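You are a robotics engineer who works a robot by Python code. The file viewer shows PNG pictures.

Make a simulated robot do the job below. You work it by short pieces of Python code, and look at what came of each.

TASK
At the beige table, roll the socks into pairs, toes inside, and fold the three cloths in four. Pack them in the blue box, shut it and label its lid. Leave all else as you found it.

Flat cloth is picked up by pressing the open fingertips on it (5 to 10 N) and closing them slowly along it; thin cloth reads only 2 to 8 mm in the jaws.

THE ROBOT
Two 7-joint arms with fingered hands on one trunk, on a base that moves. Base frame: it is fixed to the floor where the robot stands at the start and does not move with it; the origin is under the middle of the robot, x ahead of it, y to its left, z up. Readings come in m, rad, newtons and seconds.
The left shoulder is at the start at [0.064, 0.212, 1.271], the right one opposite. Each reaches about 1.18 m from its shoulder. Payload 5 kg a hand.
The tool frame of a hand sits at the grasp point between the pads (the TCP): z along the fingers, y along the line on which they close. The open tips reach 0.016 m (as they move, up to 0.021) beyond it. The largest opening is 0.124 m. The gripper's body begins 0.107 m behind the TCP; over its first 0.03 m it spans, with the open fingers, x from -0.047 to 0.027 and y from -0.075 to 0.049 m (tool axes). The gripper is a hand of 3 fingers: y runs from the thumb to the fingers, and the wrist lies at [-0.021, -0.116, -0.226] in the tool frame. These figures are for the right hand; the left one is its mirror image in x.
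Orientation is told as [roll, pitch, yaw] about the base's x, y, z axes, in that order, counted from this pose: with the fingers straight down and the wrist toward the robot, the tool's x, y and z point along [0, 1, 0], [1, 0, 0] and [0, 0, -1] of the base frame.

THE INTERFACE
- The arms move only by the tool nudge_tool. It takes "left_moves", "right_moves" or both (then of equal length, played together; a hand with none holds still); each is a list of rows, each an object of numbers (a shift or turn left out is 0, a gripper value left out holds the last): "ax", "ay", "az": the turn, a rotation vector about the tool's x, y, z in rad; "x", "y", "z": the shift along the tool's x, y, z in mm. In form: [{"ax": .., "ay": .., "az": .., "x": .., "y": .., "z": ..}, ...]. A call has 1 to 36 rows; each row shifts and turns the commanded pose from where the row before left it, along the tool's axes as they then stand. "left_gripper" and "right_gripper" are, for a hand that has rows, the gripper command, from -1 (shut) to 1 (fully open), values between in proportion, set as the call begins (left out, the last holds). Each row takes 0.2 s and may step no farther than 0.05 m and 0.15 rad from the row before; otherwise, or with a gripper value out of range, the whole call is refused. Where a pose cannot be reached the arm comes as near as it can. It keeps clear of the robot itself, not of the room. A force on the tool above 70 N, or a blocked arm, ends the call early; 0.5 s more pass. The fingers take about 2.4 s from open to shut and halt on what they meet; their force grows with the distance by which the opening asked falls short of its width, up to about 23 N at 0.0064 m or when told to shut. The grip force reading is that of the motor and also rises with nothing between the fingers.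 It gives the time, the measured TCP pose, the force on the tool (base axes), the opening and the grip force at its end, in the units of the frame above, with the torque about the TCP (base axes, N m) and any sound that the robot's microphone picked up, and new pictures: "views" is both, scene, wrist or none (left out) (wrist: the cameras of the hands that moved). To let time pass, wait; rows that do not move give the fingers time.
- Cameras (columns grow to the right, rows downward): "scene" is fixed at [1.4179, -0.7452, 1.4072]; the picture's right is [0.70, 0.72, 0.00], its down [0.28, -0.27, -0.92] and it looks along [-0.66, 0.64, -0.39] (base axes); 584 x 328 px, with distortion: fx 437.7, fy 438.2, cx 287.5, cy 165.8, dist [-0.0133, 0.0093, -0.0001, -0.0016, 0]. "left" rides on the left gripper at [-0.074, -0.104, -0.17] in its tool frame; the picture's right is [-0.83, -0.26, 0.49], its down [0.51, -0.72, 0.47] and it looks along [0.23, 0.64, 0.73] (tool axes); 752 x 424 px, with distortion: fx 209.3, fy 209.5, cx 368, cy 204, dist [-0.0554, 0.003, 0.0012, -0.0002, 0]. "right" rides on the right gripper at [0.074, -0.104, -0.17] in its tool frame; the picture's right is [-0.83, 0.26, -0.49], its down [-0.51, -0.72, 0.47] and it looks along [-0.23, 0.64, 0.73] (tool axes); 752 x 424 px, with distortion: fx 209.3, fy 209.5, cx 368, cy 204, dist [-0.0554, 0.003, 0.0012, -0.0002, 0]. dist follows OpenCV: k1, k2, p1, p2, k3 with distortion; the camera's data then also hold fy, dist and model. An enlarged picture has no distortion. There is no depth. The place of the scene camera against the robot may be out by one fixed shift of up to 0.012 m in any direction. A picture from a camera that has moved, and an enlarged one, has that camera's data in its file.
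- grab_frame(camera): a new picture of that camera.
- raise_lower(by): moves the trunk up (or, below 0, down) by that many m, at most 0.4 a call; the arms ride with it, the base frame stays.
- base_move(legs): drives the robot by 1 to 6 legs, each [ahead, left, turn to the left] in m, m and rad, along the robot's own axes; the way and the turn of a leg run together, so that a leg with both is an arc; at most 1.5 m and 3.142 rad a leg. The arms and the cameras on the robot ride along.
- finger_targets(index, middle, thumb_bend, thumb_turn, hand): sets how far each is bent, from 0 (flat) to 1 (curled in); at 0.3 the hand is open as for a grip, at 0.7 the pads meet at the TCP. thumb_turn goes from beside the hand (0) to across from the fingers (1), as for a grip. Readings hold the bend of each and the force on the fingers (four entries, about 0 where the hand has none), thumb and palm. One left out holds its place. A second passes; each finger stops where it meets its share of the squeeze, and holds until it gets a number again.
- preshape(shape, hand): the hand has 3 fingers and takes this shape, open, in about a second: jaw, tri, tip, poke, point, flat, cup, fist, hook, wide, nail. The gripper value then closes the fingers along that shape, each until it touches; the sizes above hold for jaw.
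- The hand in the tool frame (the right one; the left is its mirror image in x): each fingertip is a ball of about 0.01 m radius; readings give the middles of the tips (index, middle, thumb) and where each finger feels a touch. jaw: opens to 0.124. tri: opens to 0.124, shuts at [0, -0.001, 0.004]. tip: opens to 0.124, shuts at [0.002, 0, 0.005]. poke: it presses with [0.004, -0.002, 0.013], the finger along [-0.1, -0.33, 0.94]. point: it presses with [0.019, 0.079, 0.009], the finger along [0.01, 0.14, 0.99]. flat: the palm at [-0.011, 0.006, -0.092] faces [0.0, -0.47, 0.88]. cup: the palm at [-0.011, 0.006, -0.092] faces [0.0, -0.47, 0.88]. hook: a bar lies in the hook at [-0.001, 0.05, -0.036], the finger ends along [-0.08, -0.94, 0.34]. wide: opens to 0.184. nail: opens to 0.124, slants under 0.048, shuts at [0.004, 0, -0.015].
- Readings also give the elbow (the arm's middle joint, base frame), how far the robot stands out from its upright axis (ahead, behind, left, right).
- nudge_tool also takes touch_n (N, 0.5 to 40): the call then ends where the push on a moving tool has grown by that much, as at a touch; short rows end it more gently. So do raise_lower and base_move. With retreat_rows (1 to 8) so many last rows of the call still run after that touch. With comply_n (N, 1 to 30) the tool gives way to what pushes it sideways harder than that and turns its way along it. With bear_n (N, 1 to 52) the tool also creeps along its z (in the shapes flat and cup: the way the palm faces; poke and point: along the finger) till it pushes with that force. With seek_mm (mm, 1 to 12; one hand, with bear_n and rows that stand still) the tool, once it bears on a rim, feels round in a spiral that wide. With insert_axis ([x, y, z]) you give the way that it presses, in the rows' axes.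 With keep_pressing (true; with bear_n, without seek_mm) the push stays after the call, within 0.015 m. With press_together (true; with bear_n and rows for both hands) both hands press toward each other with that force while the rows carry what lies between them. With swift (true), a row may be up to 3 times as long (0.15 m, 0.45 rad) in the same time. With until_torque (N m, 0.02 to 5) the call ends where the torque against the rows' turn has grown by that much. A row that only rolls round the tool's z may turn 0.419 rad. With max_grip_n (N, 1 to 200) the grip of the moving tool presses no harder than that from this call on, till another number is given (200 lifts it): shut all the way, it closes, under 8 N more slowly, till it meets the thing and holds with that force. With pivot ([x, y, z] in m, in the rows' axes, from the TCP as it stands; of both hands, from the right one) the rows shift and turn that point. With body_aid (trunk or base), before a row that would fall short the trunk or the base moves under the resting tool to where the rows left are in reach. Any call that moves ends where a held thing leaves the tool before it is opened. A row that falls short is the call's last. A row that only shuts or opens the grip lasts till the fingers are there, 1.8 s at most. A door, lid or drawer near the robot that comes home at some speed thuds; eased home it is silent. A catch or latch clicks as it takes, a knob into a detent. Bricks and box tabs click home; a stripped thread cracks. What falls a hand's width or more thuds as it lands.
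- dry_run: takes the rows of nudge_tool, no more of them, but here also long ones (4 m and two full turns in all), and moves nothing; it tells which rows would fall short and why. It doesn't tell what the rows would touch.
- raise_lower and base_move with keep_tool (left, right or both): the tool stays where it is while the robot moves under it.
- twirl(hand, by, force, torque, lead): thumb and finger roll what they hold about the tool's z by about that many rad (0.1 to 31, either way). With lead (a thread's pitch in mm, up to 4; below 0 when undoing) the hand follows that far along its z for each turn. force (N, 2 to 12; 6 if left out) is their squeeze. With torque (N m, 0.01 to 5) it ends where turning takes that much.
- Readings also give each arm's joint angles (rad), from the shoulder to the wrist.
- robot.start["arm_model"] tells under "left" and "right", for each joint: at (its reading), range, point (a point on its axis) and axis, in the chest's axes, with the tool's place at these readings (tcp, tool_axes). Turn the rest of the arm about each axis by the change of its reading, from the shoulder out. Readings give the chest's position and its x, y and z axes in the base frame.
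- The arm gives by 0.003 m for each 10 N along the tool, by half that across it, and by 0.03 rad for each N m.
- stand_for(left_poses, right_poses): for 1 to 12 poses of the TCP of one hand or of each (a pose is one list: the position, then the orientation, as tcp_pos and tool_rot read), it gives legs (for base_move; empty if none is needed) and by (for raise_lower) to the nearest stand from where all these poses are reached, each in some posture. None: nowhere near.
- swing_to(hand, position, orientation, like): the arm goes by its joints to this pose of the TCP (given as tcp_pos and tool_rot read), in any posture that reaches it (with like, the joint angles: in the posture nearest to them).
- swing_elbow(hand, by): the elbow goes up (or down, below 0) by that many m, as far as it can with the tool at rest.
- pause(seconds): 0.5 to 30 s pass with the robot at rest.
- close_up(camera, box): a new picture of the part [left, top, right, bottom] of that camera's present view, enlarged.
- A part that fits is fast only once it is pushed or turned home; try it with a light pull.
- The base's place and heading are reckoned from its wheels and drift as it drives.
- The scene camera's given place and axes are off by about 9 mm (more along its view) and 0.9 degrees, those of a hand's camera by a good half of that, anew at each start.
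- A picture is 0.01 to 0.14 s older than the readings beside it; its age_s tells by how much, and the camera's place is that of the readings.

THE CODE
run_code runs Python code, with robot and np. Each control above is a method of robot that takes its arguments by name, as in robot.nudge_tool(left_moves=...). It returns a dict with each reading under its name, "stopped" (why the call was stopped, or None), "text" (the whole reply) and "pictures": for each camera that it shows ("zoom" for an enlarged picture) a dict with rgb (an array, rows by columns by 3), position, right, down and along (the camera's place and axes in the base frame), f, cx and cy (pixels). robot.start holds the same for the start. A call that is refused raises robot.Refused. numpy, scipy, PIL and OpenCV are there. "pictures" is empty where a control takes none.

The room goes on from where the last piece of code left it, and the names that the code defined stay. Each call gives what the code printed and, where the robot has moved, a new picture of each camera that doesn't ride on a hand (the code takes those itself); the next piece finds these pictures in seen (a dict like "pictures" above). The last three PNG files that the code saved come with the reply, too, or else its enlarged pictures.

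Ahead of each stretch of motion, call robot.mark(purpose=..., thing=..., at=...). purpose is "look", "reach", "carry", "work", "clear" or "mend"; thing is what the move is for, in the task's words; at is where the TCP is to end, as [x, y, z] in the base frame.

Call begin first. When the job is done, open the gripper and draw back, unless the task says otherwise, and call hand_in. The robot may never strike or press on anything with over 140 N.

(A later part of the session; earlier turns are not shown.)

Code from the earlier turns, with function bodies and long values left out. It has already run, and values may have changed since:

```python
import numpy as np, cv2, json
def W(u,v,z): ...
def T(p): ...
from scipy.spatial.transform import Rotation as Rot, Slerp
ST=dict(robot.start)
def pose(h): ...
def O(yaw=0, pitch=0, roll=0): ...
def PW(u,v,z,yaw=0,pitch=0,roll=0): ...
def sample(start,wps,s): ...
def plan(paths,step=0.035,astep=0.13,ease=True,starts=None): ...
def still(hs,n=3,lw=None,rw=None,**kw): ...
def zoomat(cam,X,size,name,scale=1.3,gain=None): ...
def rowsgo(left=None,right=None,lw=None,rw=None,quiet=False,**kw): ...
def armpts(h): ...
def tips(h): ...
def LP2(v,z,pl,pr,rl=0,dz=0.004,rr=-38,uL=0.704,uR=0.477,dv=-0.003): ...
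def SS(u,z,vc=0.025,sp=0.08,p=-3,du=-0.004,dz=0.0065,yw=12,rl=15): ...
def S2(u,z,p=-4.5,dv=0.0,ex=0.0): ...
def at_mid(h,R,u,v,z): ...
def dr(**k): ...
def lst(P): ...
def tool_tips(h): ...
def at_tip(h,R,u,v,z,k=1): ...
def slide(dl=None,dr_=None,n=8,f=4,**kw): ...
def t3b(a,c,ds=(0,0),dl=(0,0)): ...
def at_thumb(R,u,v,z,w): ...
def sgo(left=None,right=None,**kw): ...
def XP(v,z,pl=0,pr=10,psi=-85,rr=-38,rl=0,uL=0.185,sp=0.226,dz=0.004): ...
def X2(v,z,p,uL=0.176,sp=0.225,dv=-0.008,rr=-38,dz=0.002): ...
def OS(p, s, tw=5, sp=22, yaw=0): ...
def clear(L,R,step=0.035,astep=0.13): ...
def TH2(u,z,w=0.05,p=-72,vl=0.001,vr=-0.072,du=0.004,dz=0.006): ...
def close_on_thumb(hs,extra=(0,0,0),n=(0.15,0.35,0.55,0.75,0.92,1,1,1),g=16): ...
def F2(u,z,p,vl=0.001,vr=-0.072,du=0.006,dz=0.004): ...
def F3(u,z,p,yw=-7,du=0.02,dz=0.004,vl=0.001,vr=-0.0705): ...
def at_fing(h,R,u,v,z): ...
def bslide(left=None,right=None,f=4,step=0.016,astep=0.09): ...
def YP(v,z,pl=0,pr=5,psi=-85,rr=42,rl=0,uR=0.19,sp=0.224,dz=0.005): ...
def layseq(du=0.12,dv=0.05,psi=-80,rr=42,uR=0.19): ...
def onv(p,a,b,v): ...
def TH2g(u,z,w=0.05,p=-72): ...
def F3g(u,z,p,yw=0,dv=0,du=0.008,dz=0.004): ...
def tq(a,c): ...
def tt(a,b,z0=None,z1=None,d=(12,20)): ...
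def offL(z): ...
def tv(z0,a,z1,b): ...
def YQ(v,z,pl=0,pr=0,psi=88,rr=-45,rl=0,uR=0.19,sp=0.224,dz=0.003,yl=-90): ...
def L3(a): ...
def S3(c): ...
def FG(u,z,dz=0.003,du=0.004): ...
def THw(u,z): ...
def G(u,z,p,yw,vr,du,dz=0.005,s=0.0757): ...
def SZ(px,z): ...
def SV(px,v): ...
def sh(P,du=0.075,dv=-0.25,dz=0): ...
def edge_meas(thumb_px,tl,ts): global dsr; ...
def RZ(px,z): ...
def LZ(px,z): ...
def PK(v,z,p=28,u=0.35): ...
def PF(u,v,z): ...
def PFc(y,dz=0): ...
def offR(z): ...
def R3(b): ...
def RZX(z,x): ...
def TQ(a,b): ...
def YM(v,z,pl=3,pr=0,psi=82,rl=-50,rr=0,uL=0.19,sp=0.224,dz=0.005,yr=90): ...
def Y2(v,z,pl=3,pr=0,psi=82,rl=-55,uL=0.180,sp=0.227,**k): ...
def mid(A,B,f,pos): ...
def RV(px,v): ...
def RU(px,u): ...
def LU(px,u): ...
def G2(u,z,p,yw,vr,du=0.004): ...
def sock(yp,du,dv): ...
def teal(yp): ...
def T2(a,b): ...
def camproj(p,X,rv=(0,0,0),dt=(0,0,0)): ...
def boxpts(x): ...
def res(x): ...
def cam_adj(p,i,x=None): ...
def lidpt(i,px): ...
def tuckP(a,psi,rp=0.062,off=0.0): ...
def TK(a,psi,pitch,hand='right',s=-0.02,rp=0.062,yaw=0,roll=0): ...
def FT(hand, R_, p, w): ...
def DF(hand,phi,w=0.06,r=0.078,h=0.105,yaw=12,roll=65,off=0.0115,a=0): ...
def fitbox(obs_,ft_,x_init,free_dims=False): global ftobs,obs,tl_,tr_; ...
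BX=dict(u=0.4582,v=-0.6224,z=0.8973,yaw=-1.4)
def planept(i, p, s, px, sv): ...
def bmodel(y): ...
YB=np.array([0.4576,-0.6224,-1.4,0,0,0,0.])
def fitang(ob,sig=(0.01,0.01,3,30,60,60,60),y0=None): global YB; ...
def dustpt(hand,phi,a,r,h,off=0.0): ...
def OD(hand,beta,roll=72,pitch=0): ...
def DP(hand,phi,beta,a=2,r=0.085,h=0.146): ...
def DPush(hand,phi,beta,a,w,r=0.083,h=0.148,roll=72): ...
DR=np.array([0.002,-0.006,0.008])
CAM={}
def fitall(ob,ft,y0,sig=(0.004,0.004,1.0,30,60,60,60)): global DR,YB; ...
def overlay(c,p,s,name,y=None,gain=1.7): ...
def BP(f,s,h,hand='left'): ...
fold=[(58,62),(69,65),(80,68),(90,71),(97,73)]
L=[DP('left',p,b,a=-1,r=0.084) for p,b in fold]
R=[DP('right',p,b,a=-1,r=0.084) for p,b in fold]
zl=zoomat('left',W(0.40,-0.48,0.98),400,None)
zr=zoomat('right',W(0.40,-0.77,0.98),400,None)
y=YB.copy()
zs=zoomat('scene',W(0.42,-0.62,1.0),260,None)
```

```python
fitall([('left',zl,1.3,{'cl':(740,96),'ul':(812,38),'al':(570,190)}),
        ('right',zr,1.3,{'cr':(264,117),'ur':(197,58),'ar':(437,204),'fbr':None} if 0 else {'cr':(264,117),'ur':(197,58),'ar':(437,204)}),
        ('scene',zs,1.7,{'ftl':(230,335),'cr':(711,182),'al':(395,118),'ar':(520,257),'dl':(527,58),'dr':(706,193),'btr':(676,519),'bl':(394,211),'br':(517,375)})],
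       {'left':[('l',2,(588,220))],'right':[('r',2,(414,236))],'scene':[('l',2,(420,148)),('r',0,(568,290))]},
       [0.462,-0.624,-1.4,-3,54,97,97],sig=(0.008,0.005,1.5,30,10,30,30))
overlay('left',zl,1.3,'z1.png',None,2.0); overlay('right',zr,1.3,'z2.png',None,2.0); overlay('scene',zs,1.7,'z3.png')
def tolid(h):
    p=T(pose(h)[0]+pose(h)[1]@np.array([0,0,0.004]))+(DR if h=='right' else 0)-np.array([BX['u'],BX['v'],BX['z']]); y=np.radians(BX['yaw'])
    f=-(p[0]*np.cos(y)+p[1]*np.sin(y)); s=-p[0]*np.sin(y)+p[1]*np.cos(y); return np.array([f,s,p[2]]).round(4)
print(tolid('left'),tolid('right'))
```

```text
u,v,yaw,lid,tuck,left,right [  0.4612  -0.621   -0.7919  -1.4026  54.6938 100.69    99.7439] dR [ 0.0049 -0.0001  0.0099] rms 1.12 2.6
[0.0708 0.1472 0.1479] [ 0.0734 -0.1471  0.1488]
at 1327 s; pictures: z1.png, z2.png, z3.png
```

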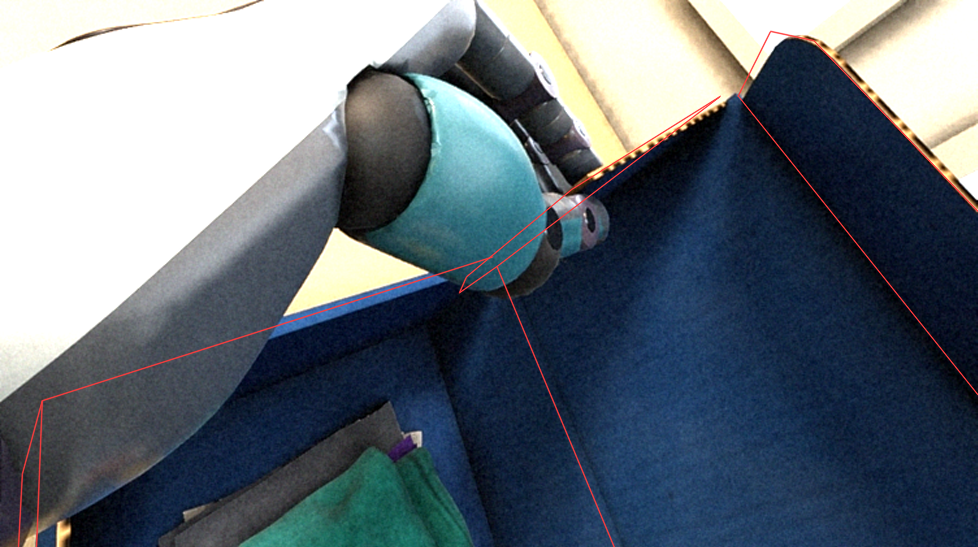

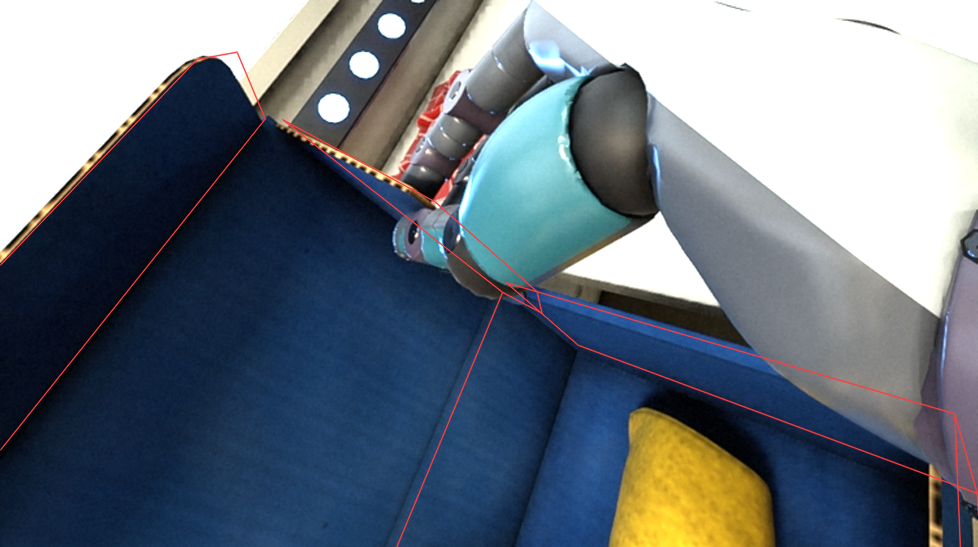

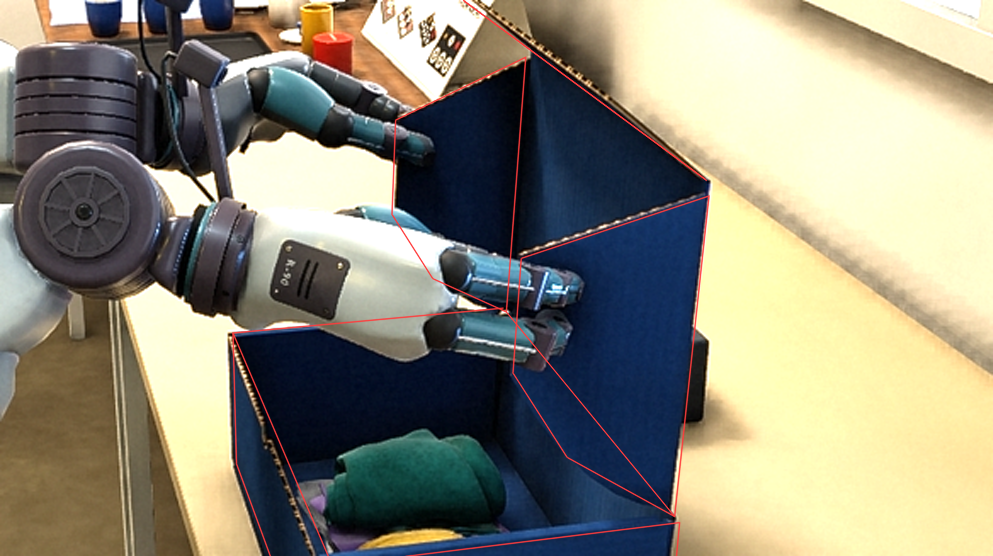

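```python
S0={h:(tolid(h),pose(h)[1]) for h in ('left','right')}
def tilt(h,da,fol=0.2,ds=0.0):
    (f,s,z),R_=S0[h]; a=np.radians(da); y=np.radians(BX['yaw']); ev=W(-np.sin(y),np.cos(y),0)
    Rn=Rot.from_rotvec(-ev*a*fol).as_matrix()@R_
    return (W(*BP(f*np.cos(a)+z*np.sin(a),s+np.sign(s)*ds,z*np.cos(a)-f*np.sin(a),h))-Rn@np.array([0,0,0.004]),Rn)
al=[2,6,11,16,21,26,31]
L=[tilt('left',a,ds=0.003*min(1,a/10)) for a in al]; R=[tilt('right',a,ds=0.003*min(1,a/10)) for a in al]
print(dr(left=L+[tilt('left',50)],right=R+[tilt('right',50)]))
robot.mark(purpose='work',thing='blue box lid',at=list(tilt('left',50)[0]))
r=rowsgo(left=L,right=R,touch_n=7,max_grip_n=5)
zl=zoomat('left',W(0.38,-0.48,0.95),400,None); zr=zoomat('right',W(0.38,-0.77,0.95),400,None)
y=YB.copy(); y[3]+=31
overlay('left',zl,1.3,'z1.png',y,2.2); overlay('right',zr,1.3,'z2.png',y,2.2)
zs=zoomat('scene',W(0.38,-0.64,0.97),240,None); overlay('scene',zs,1.7,'z3.png',y)
```

```text
6 rows: every row is in reach
t=1331.6 stopped=None
 left: [ 0.3218 -0.4687  0.9883] ypr=[ 71.7  -1.4 -77.8] F=[-1.2  2.2  1.9] w=0.0015 gf=5.0 ff=[6.3, 0.3, 0.1, 0.0, 4.1, 0.1] elb=[-0.2  -0.16  0.97] q=[ 0.37  0.57 -0.83  2.04 -0.81 -1.32  2.78]
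 right: [ 0.3105 -0.7688  0.9772] ypr=[-74.5  -1.2  78. ] F=[-0.5 -1.6  2.2] w=0.0004 gf=5.3 ff=[4.0, 1.3, 0.1, 0.0, 3.8, 0.0] elb=[-0.33 -0.9   0.9 ] q=[ 0.07  0.21 -0.4   2.04 -0.97 -0.96  2.5 ]
at 1332 s; pictures: scene, z1.png, z2.png, z3.png
```

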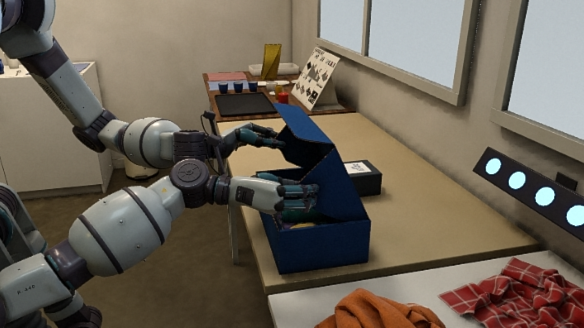

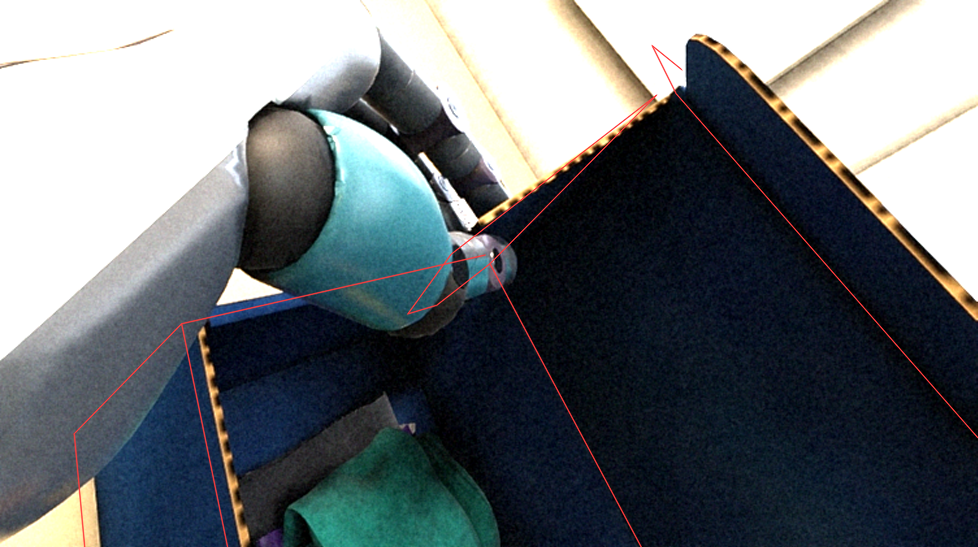

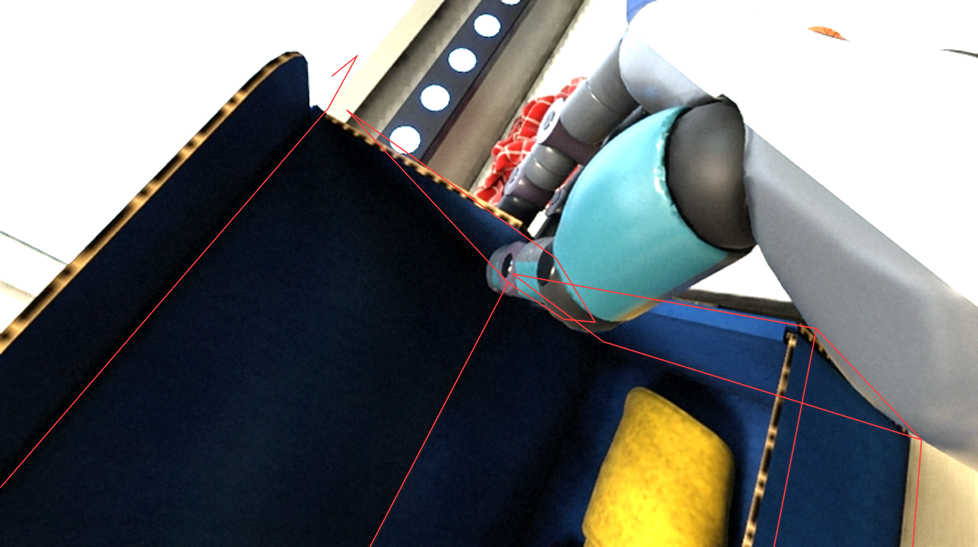

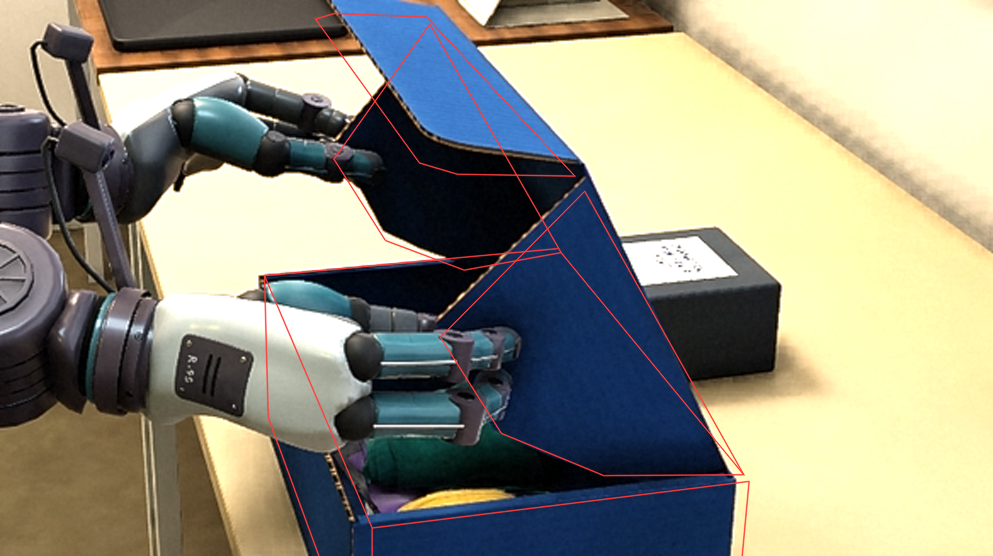

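```python
al=[35,40,45,49,52]
def tilt2(h,a): 
    p,R_=tilt(h,a,ds=0.004); return (p+W(0.002*(a-31)/21,0,0.001*(a-31)/21),R_)
L=[tilt2('left',a) for a in al]; R=[tilt2('right',a) for a in al]
r=rowsgo(left=L,right=R,touch_n=7)
print(tips('left'),tips('right'))
zl=zoomat('left',W(0.33,-0.48,0.92),400,'z1.png',gain=2.2); zr=zoomat('right',W(0.33,-0.77,0.92),400,'z2.png',gain=2.2)
zs=zoomat('scene',W(0.36,-0.66,0.94),220,'z3.png',1.7,gain=1.8)
```

```text
t=1334.4 stopped=None
 left: [ 0.302  -0.4673  0.9344] ypr=[ 72.   -2.4 -81.9] F=[-1.1  2.1  0.8] w=0.0015 gf=5.0 ff=[6.2, 0.0, 0.0, 0.0, 4.1, 0.1] elb=[-0.26 -0.19  0.94] q=[ 0.22  0.49 -0.75  1.94 -1.04 -1.18  2.91]
 right: [ 0.2903 -0.7704  0.9236] ypr=[-74.6  -3.1  82. ] F=[-0.  -1.5  2.3] w=0.0022 gf=5.0 ff=[4.5, 0.8, 0.0, 0.1, 3.7, 0.0] elb=[-0.36 -0.9   0.9 ] q=[-0.    0.2  -0.4   1.93 -1.21 -0.85  2.76] 
[[ 0.3109 -0.4595  0.9426]
 [ 0.3058 -0.4588  0.9195]
 [ 0.3025 -0.4803  0.9334]] [[ 0.2983 -0.7767  0.9311]
 [ 0.2947 -0.7765  0.908 ]
 [ 0.289  -0.756   0.9226]]
at 1334 s; pictures: scene, z1.png, z2.png, z3.png
```

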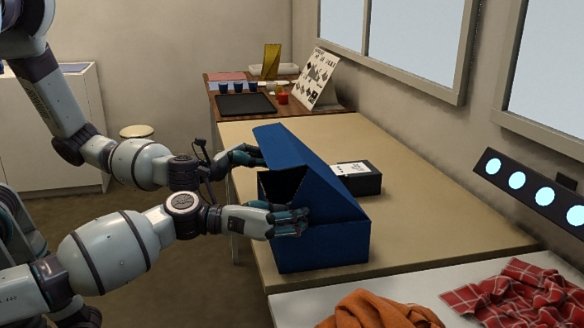

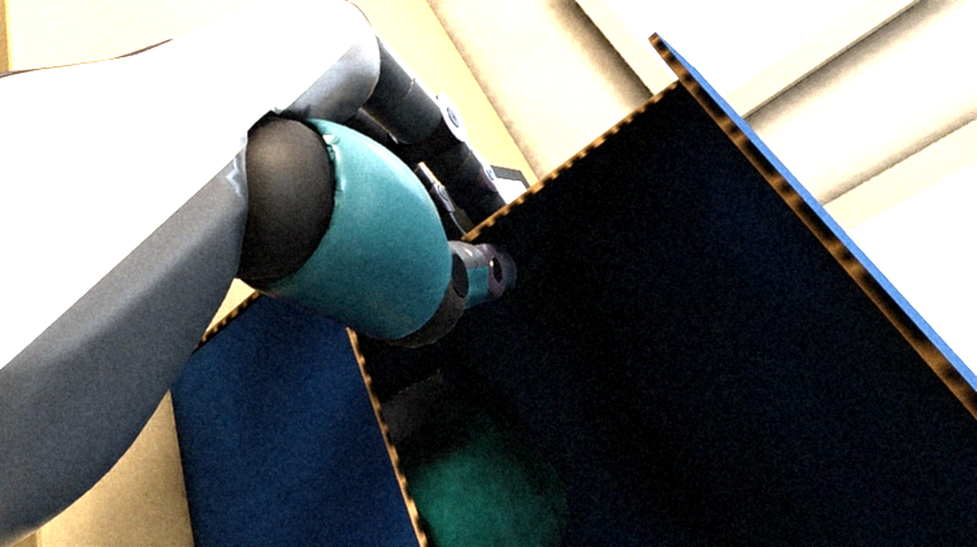

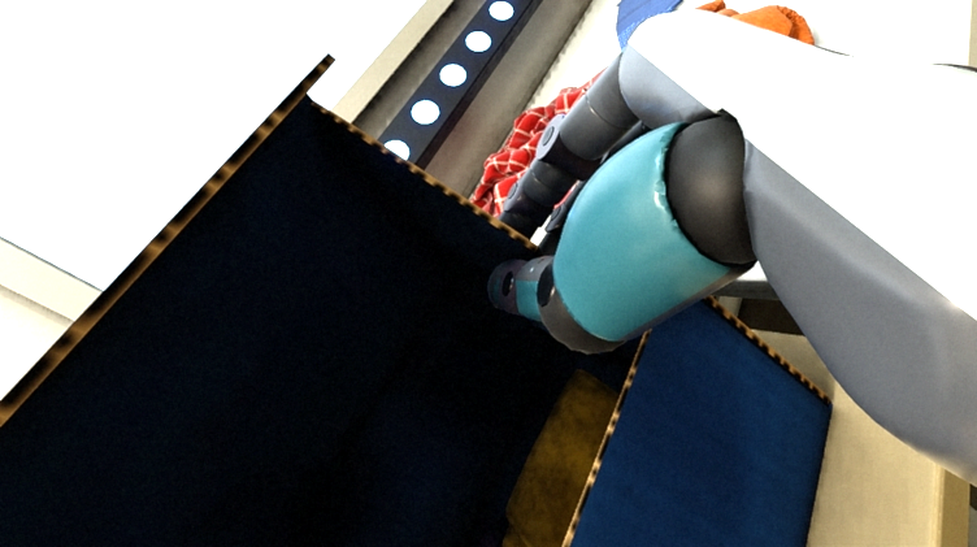

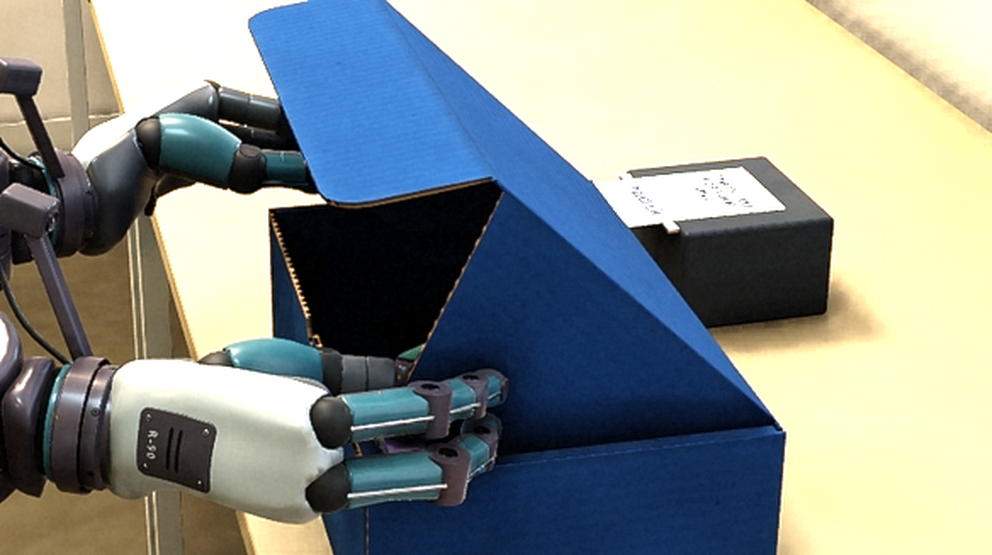

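```python
robot.mark(purpose='clear',thing='blue box side flaps',at=list(W(0.25,-0.46,0.94)))
still(['left','right'],3,lw=0.026,rw=0.026)
zl=zoomat('left',W(0.33,-0.48,0.92),400,'z1.png',gain=2.2); zr=zoomat('right',W(0.33,-0.77,0.92),400,'z2.png',gain=2.2)
zs=zoomat('scene',W(0.36,-0.66,0.96),260,'z3.png',1.7,gain=1.8)
```

```text
t=1336.2 stopped=None
 left: [ 0.3026 -0.4675  0.9342] ypr=[ 71.8  -2.4 -81.7] F=[-0.1  0.  -0.1] w=0.0263 gf=0.0 ff=[0.0, 0.0, 0.0, 0.0, 0.0, 0.1] elb=[-0.26 -0.19  0.94] q=[ 0.22  0.49 -0.75  1.94 -1.03 -1.18  2.91]
 right: [ 0.2909 -0.7702  0.9229] ypr=[-74.5  -3.1  81.9] F=[0.3 0.3 0.1] w=0.0278 gf=0.1 ff=[0.0, 0.0, 0.0, 0.0, 0.1, 0.0] elb=[-0.36 -0.9   0.9 ] q=[-0.    0.21 -0.4   1.93 -1.21 -0.85  2.76]
at 1336 s; pictures: scene, z1.png, z2.png, z3.png
```

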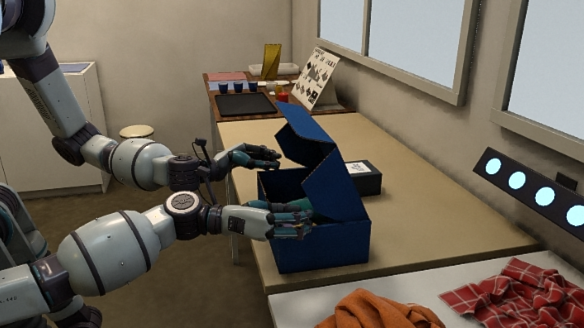

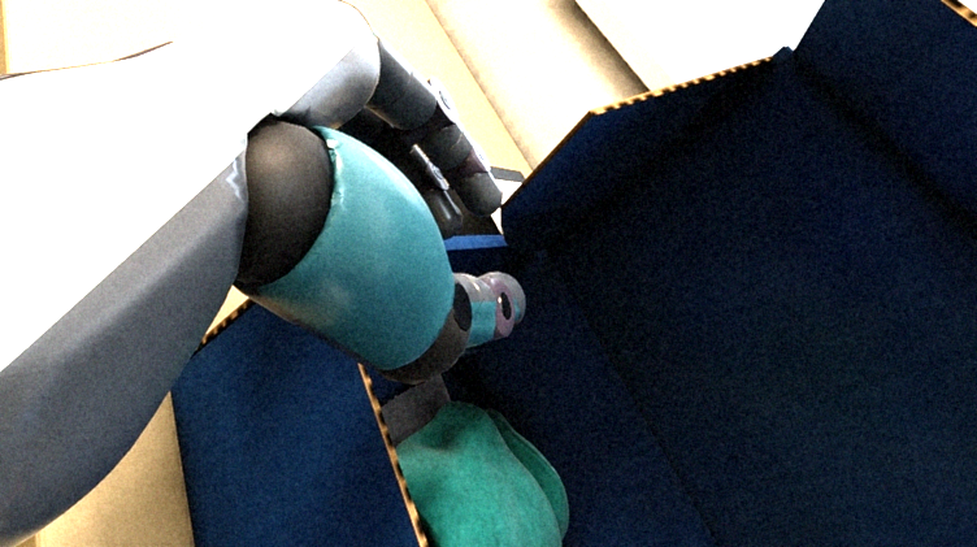

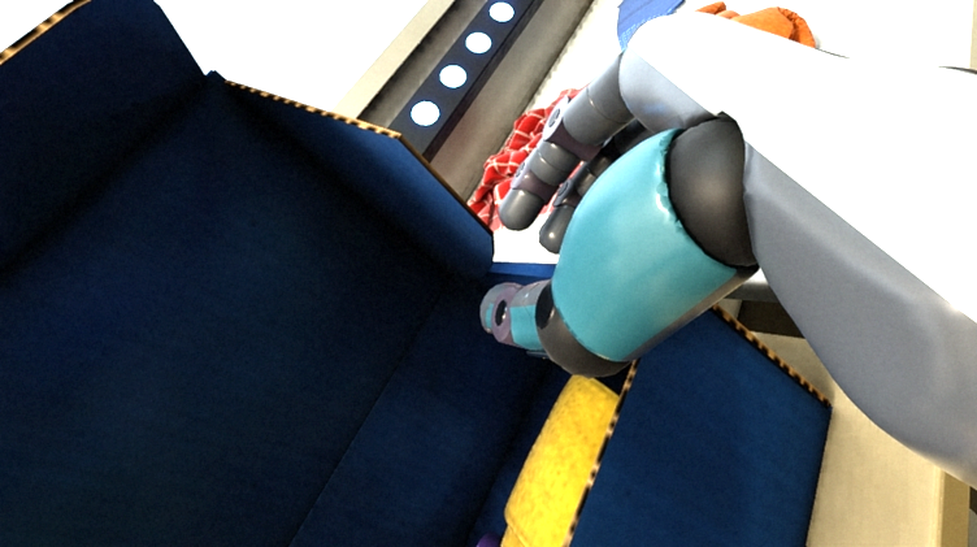

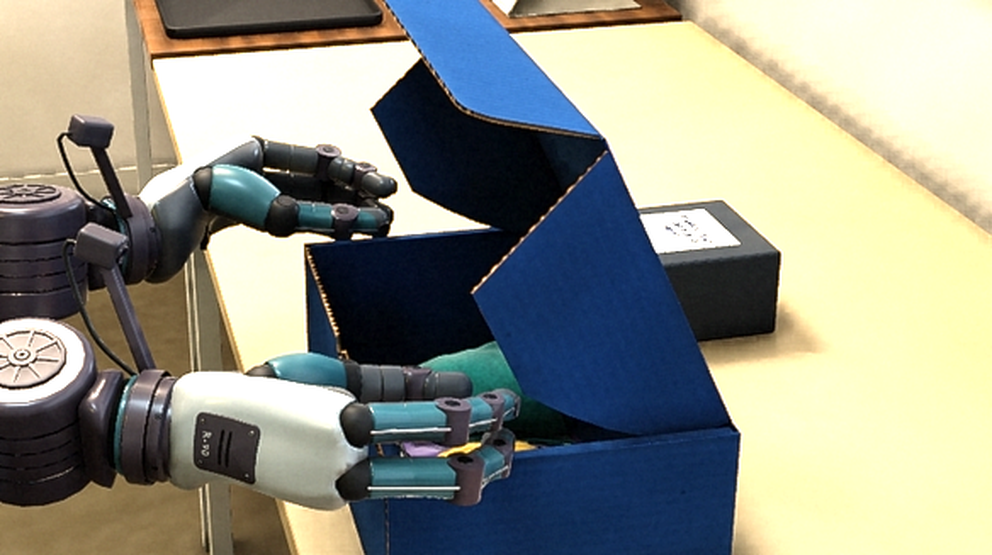

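```python
fitall([('left',zl,1.3,{'cl':(790,50),'al':(591,113),'bl':(502,205),'fbl':(170,388)}),
        ('right',zr,1.3,{'cr':(212,72),'ar':(400,135),'br':(493,232),'fbr':(833,405)}),
        ('scene',zs,1.7,{'ftl':(305,246),'cr':(604,138),'al':(371,108),'ar':(473,292),'dr':(608,152),'btr':(740,430),'bl':(414,191),'br':(527,401),'ur':(463,110)})],
       {'left':[('l',2,(505,303)),('l',0,(485,197))],'right':[('r',2,(500,310)),('r',0,(518,213))],'scene':[('l',0,(385,187)),('r',2,(458,386))]},
       [0.458,-0.622,-1.0,25,50,91,91],sig=(0.008,0.005,1.5,30,10,2,2))
overlay('left',zl,1.3,'z1.png',None,2.0); overlay('right',zr,1.3,'z2.png',None,2.0); overlay('scene',zs,1.7,'z3.png')
```

```text
u,v,yaw,lid,tuck,left,right [ 0.4622 -0.6221 -1.8375 24.6309 52.2298 86.5598 88.0373] dR [ 0.0044 -0.0002  0.0084] rms 1.07 4.8
at 1336 s; pictures: z1.png, z2.png, z3.png
```

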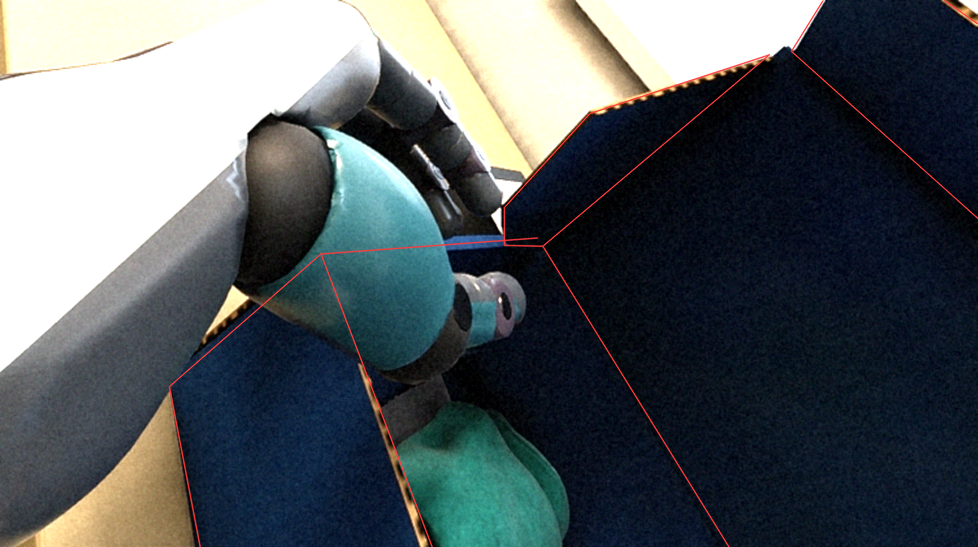

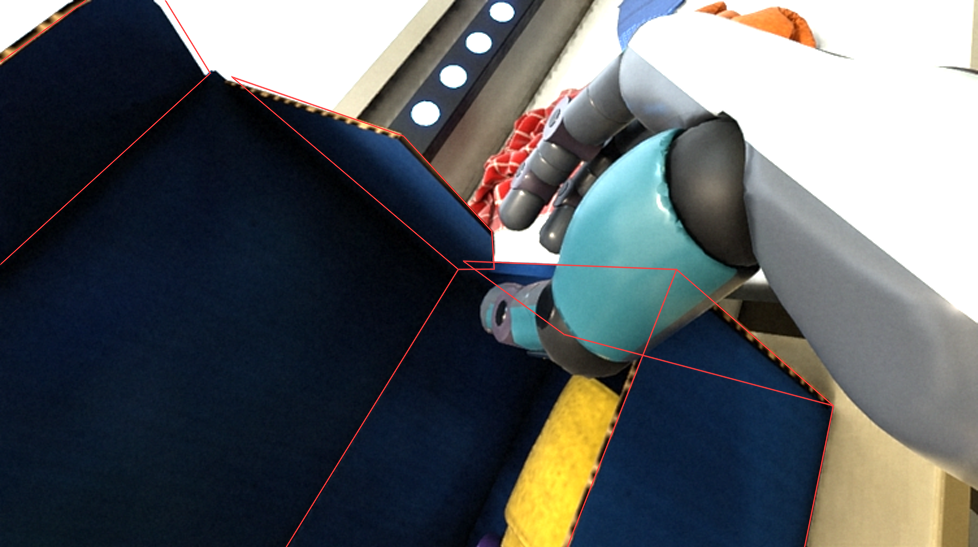

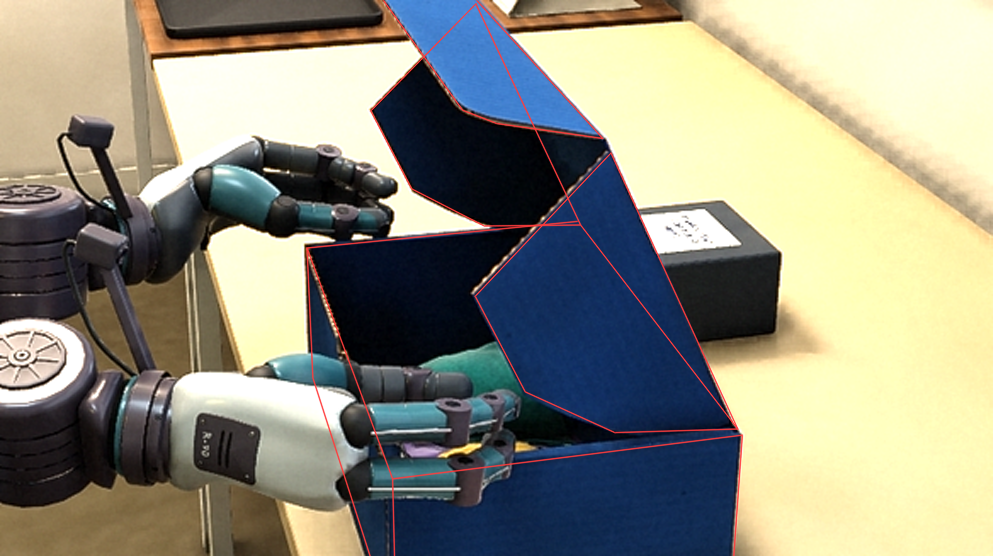

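```python
def thumbC(a,ps,r=0.058): return np.array(tuckP(a,ps,r,0.0115))
def fingC(a,d=0.163,off=0.0115): a=np.radians(a); return np.array([d*np.sin(a)-off*np.cos(a),d*np.cos(a)+off*np.sin(a)])
def corner(a,ps,r=0.058,d=0.163,s=0.0,pitch=None,w=None,off=0.0115):
    t=thumbC(a,ps,r); g=fingC(a,d,off); dv=g-t
    ww=np.linalg.norm(dv)-0.0217; pt=np.degrees(np.arctan2(-dv[1],-dv[0]))-np.degrees(np.arctan2(0.0015,np.linalg.norm(dv)))
    if pitch is not None: pt=pitch
    if w is not None: ww=w
    R_=O(BX['yaw'],pt,0); return (W(*BP(t[0],s,t[1]))-R_@np.array([0,-(ww/2+0.0112),0.003]),R_),ww,pt
for a,ps in [(25,52),(35,68),(45,73),(55,77),(60,79),(61,88),(62,97),(63,106),(66,106),(70,106),(72,104)]:
    P,ww,pt=corner(a,ps); print(a,ps,'open',round(ww,4),'pitch',round(pt,1),'thumb',thumbC(a,ps).round(3),'tip',np.array(tuckP(a,ps,0.0789)).round(3))
w1=corner(60,79)[1]
def gapF(P,w,a):
    p=T(P[0]+P[1]@np.array([0.004,w/2+0.0105,0.0045]))-np.array([BX['u'],BX['v'],BX['z']]); f,z=-p[0],p[2]; a=np.radians(a); return round(-f*np.cos(a)+z*np.sin(a)-0.0115,4)
ph1=[(24.6,52.2,4),(27,60,4),(33,66,4),(40,70,3),(47,73,1),(54,76,-4),(60,79,None)]
P1=[corner(a,ps,pitch=pt,w=w1)[0] for a,ps,pt in ph1]; print([gapF(P,w1,x[0]) for P,x in zip(P1,ph1)])
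A=pose('left'); B=(P1[0][0]+np.array([0,0,0.018]),P1[0][1])
Lp=[mid(A,B,0.08,(0.255,-0.445,0.96)),mid(A,B,0.45,(0.225,-0.44,1.09)),mid(A,B,0.8,(0.29,-0.53,1.175)),B]
A=pose('right'); B2=PW(0.125,-0.85,0.97,-50,0,72); Rp=[mid(A,B2,0.05,(0.25,-0.785,0.94)),sample(A,[B2],0.6),sample(A,[B2],0.9),B2]
print(dr(left=Lp,right=Rp)); print(dr(left=Lp+P1+[corner(63,106)[0],corner(72,104)[0]],right=Rp+[B2]*9))
pl,_=plan({'left':Lp,'right':Rp}); print([[T(p+R_@np.array([0,y,0.004])).round(3).tolist() for y in (0.05,-0.05)] for p,R_ in pl['left']])
```

```text
25 52 open 0.0846 pitch 36.1 thumb [0.144 0.216] tip [0.166 0.21 ]
35 68 open 0.08 pitch 17.3 thumb [0.181 0.172] tip [0.198 0.156]
45 73 open 0.0781 pitch 4.6 thumb [0.207 0.133] tip [0.22  0.113]
55 77 open 0.0765 pitch -7.6 thumb [0.224 0.091] tip [0.232 0.069]
60 79 open 0.0757 pitch -13.8 thumb [0.23 0.07] tip [0.235 0.046]
61 88 open 0.0715 pitch -19.8 thumb [0.225 0.059] tip [0.226 0.035]
62 97 open 0.0667 pitch -25.8 thumb [0.219 0.05 ] tip [0.215 0.026]
63 106 open 0.0614 pitch -32.0 thumb [0.211 0.042] tip [0.204 0.019]
66 106 open 0.0614 pitch -35.0 thumb [0.213 0.03 ] tip [0.205 0.008]
70 106 open 0.0614 pitch -39.0 thumb [0.215 0.015] tip [ 0.205 -0.006]
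72 104 open 0.0626 pitch -39.8 thumb [0.217 0.008] tip [ 0.207 -0.013]
[np.float64(0.0346), np.float64(0.0268), np.float64(0.0172), np.float64(0.0083), np.float64(0.0006), np.float64(-0.0034), np.float64(0.0001)]
17 rows: every row is in reach
26 rows: every row is in reach
[[[0.309, -0.415, 0.944], [0.276, -0.509, 0.938]], [[0.284, -0.403, 0.961], [0.245, -0.495, 0.951]], [[0.277, -0.402, 0.984], [0.231, -0.49, 0.971]], [[0.275, -0.403, 1.01], [0.222, -0.487, 0.992]], [[0.272, -0.405, 1.035], [0.213, -0.483, 1.014]], [[0.27, -0.408, 1.059], [0.204, -0.479, 1.037]], [[0.267, -0.41, 1.084], [0.195, -0.475, 1.06]], [[0.271, -0.42, 1.105], [0.192, -0.476, 1.081]], [[0.286, -0.441, 1.12], [0.202, -0.49, 1.098]], [[0.301, -0.462, 1.136], [0.212, -0.503, 1.115]], [[0.315, -0.484, 1.151], [0.222, -0.517, 1.133]], [[0.329, -0.505, 1.165], [0.233, -0.53, 1.151]], [[0.344, -0.528, 1.173], [0.246, -0.545, 1.164]], [[0.366, -0.554, 1.16], [0.267, -0.565, 1.154]], [[0.387, -0.581, 1.146], [0.287, -0.586, 1.145]], [[0.408, -0.608, 1.132], [0.308, -0.607, 1.136]], [[0.419, -0.621, 1.125], [0.319, -0.617, 1.132]]]
at 1336 s; pictures: scene
```

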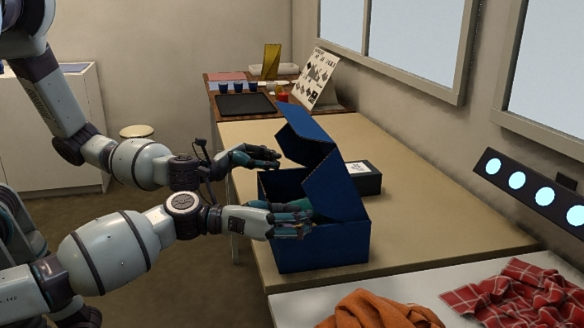

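```python
A=pose('left')
Lp=[mid(A,B,0.08,(0.255,-0.445,0.96)),mid(A,B,0.45,(0.215,-0.43,1.11)),mid(A,B,0.8,(0.285,-0.52,1.185)),B]
robot.mark(purpose='reach',thing='blue box lid',at=list(P1[0][0]))
r=sgo(left=Lp,right=Rp,lw=w1,step=[0.03,0.04,0.04,0.03])
print(tips('left'))
zl=zoomat('left',W(0.34,-0.62,1.03),520,None); zr=zoomat('right',W(0.33,-0.66,0.98),560,None); zs=zoomat('scene',W(0.36,-0.64,1.0),300,None)
overlay('left',zl,1.3,'z1.png',None,1.7); overlay('right',zr,1.3,'z2.png',None,2.0); overlay('scene',zs,1.7,'z3.png')
```

```text
NOT RUN: 18 rows: left hand would fall short: row 8 (row 8: joint 4 at its end (1 is at the shoulder); short by 0.017 m and 0.087 rad; another posture of the arm reaches the last pose; with body_aid the robot looks for a place from which the rows are in reach)
[[ 0.3155 -0.4482  0.9423]
 [ 0.3128 -0.4453  0.9185]
 [ 0.2988 -0.4928  0.9317]]
at 1336 s; pictures: scene, z1.png, z2.png, z3.png
```

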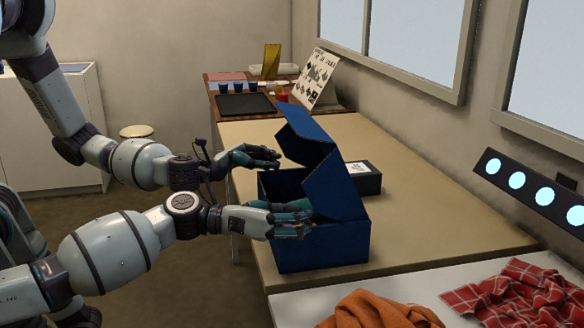

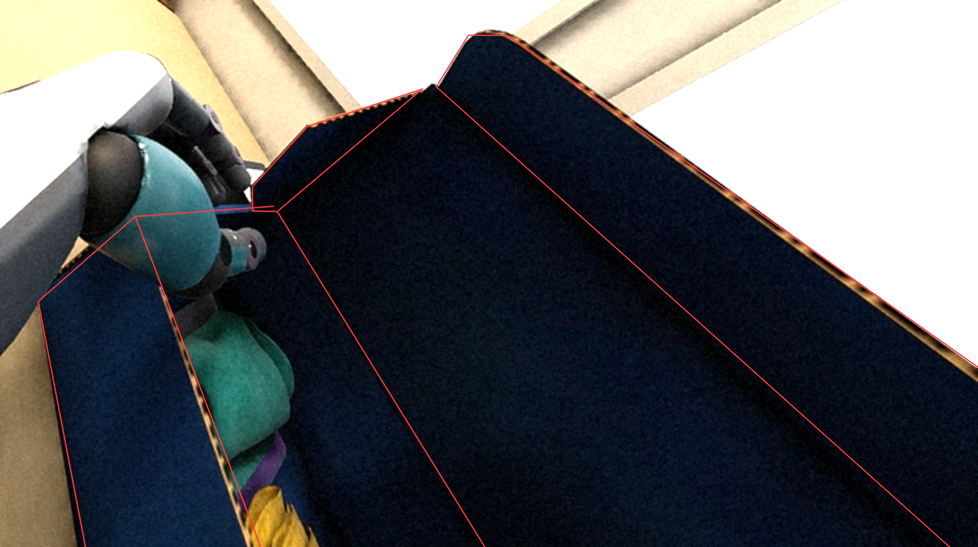

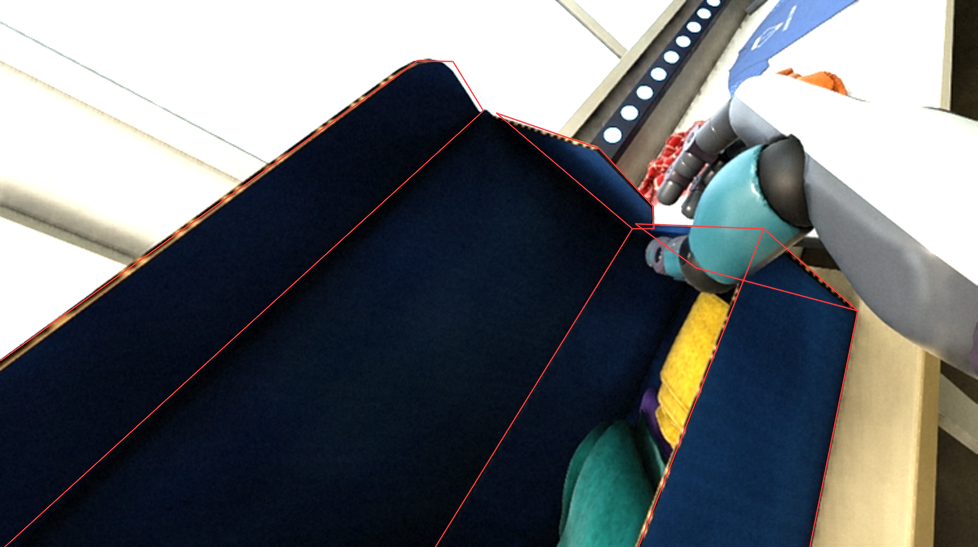

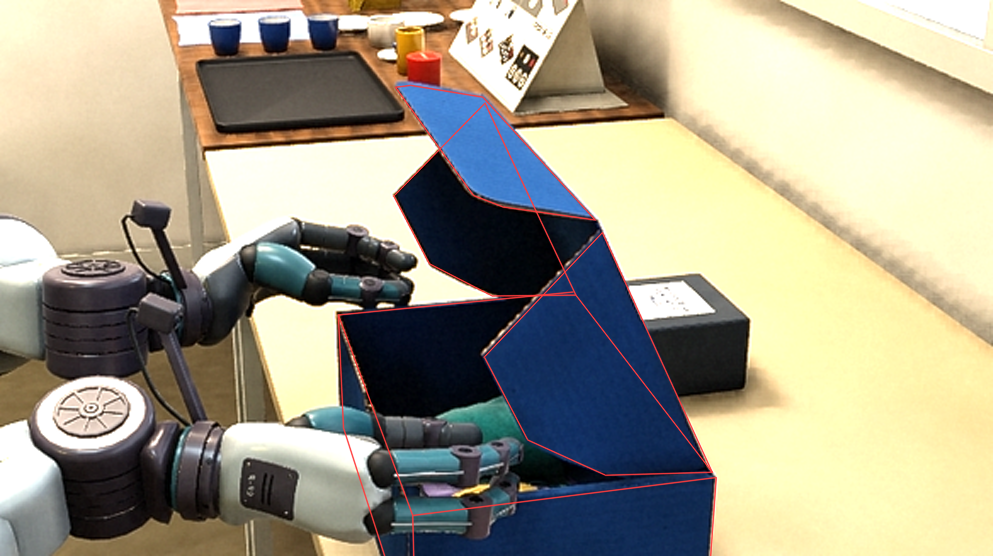

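```python
Lp=[mid(A,B,0.08,(0.26,-0.44,0.96)),mid(A,B,0.45,(0.24,-0.405,1.11)),mid(A,B,0.8,(0.30,-0.515,1.185)),B]
r=sgo(left=Lp,right=Rp,lw=w1,step=[0.03,0.04,0.04,0.03])
print(tips('left'))
zl=zoomat('left',W(0.34,-0.62,1.03),520,None); zr=zoomat('right',W(0.33,-0.66,0.98),560,None); zs=zoomat('scene',W(0.36,-0.64,1.0),300,None)
overlay('left',zl,1.3,'z1.png',None,1.7); overlay('right',zr,1.3,'z2.png',None,2.0); overlay('scene',zs,1.7,'z3.png')
```

```text
t=1340.3 stopped=None
 left: [ 0.3691 -0.6194  1.1305] ypr=[-1.8  4.2  0.4] F=[-1.7  0.4  0.3] w=0.0759 gf=0.1 ff=[0.0, 0.0, 0.1, 0.0, 0.0, 0.0] elb=[ 0.1  -0.22  1.21] q=[ 1.3   0.44 -1.05  1.82  0.72 -1.71  1.04]
 right: [ 0.1253 -0.8495  0.9694] ypr=[-50.3  -0.2  72.2] F=[-0.3  0.3 -0.8] w=0.0278 gf=0.1 ff=[0.0, 0.0, 0.1, 0.1, 0.1, 0.0] elb=[-0.49 -1.14  1.06] q=[-0.44  0.74 -0.17  2.36 -0.68 -0.61  2.62] 
  err left [-0.1 -0.3 -1.6] 0.5
  err right [ 0.3  0.5 -0.6] 0.4
[[ 0.4164 -0.6285  1.1213]
 [ 0.4163 -0.6042  1.1226]
 [ 0.321  -0.6179  1.1302]]
at 1340 s; pictures: scene, z1.png, z2.png, z3.png
```

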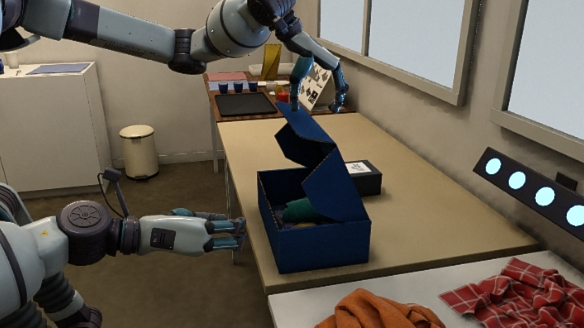

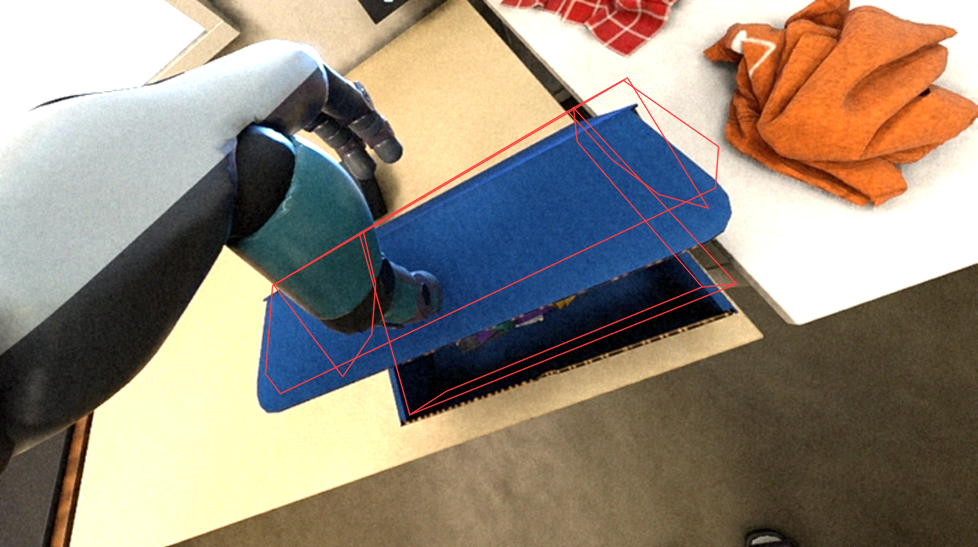

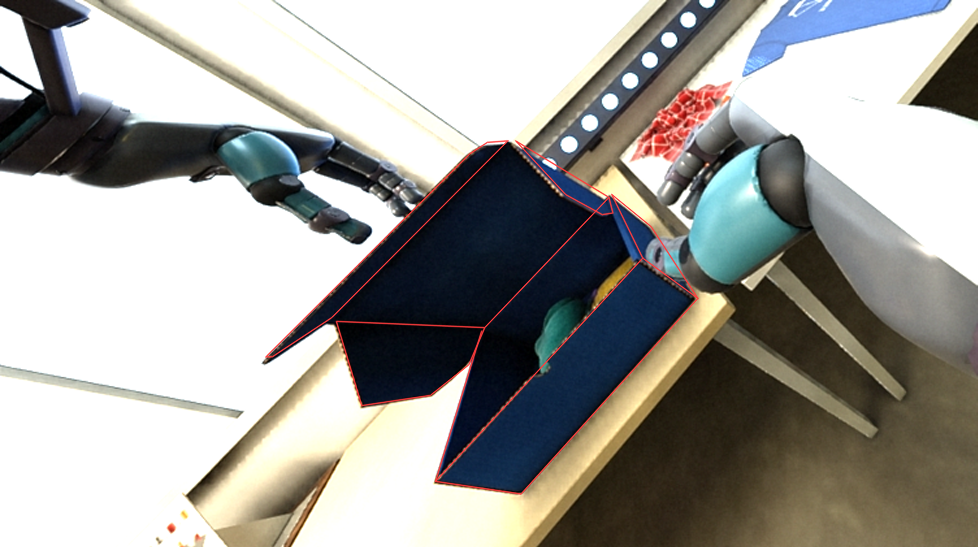

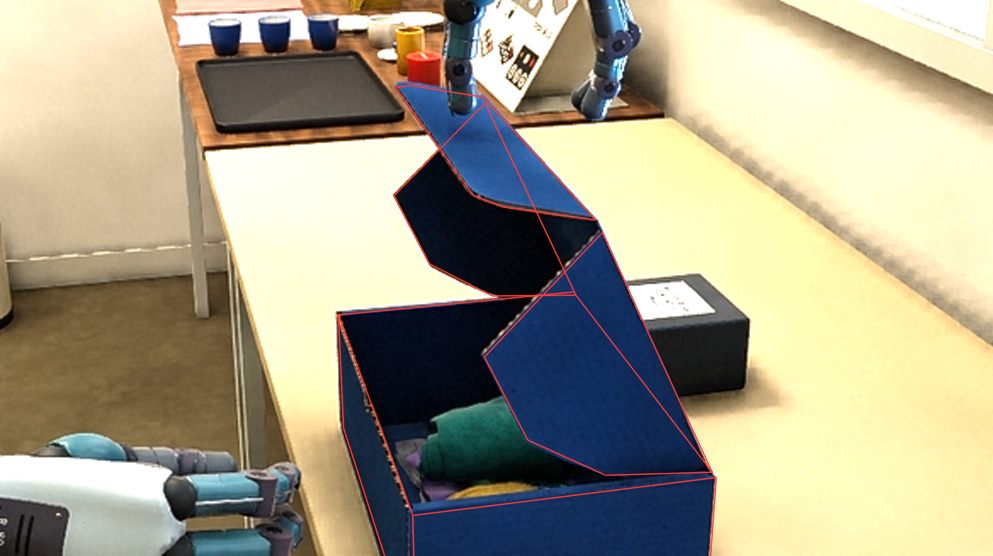

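```python
fitall([('left',zl,1.3,{'cr':(637,106),'cl':(264,299),'ftl':(402,424),'ftr':(736,312),'ur':(720,235),'ul':(272,412)}),
        ('right',zr,1.3,{'ftl':(436,482),'fbl':(521,493),'fbr':(696,298),'ftr':(643,260),'cr':(512,142),'al':(361,406),'ul':(265,362),'hl':(484,328)}),
        ('scene',zs,1.7,{'ftl':(338,313),'cr':(598,220),'ar':(482,354),'al':(394,194),'btr':(715,476),'ur':(474,195)})],
       {'left':[('l',0,(387,151)),('l',1,(358,166)),('l',2,(425,292))],'right':[('l',2,(357,232)),('r',0,(674,190)),('r',2,(660,253))],'scene':[('l',2,(462,103)),('l',0,(586,101))]},
       YB,sig=(0.008,0.005,1.5,30,10,2,2))
overlay('left',zl,1.3,'z1.png',None,1.7); overlay('scene',zs,1.7,'z3.png'); print({c:(np.degrees(a).round(2),T(b).round(4)) for c,(a,b) in CAM.items()})
```

```text
u,v,yaw,lid,tuck,left,right [ 0.4627 -0.6245 -2.1446 24.8871 53.4648 86.7971 88.9168] dR [ 0.0022 -0.0028  0.0111] rms 0.77 2.7
{'left': (array([ 0.49, -0.22,  0.07]), array([0.013 , 0.0003, 0.0001])), 'right': (array([0.11, 0.09, 0.87]), array([ 0.0019, -0.0011,  0.01  ])), 'scene': (array([ 0.36, -0.12, -0.43]), array([-0.0207, -0.0004,  0.0028]))}
at 1340 s; pictures: z1.png, z3.png
```

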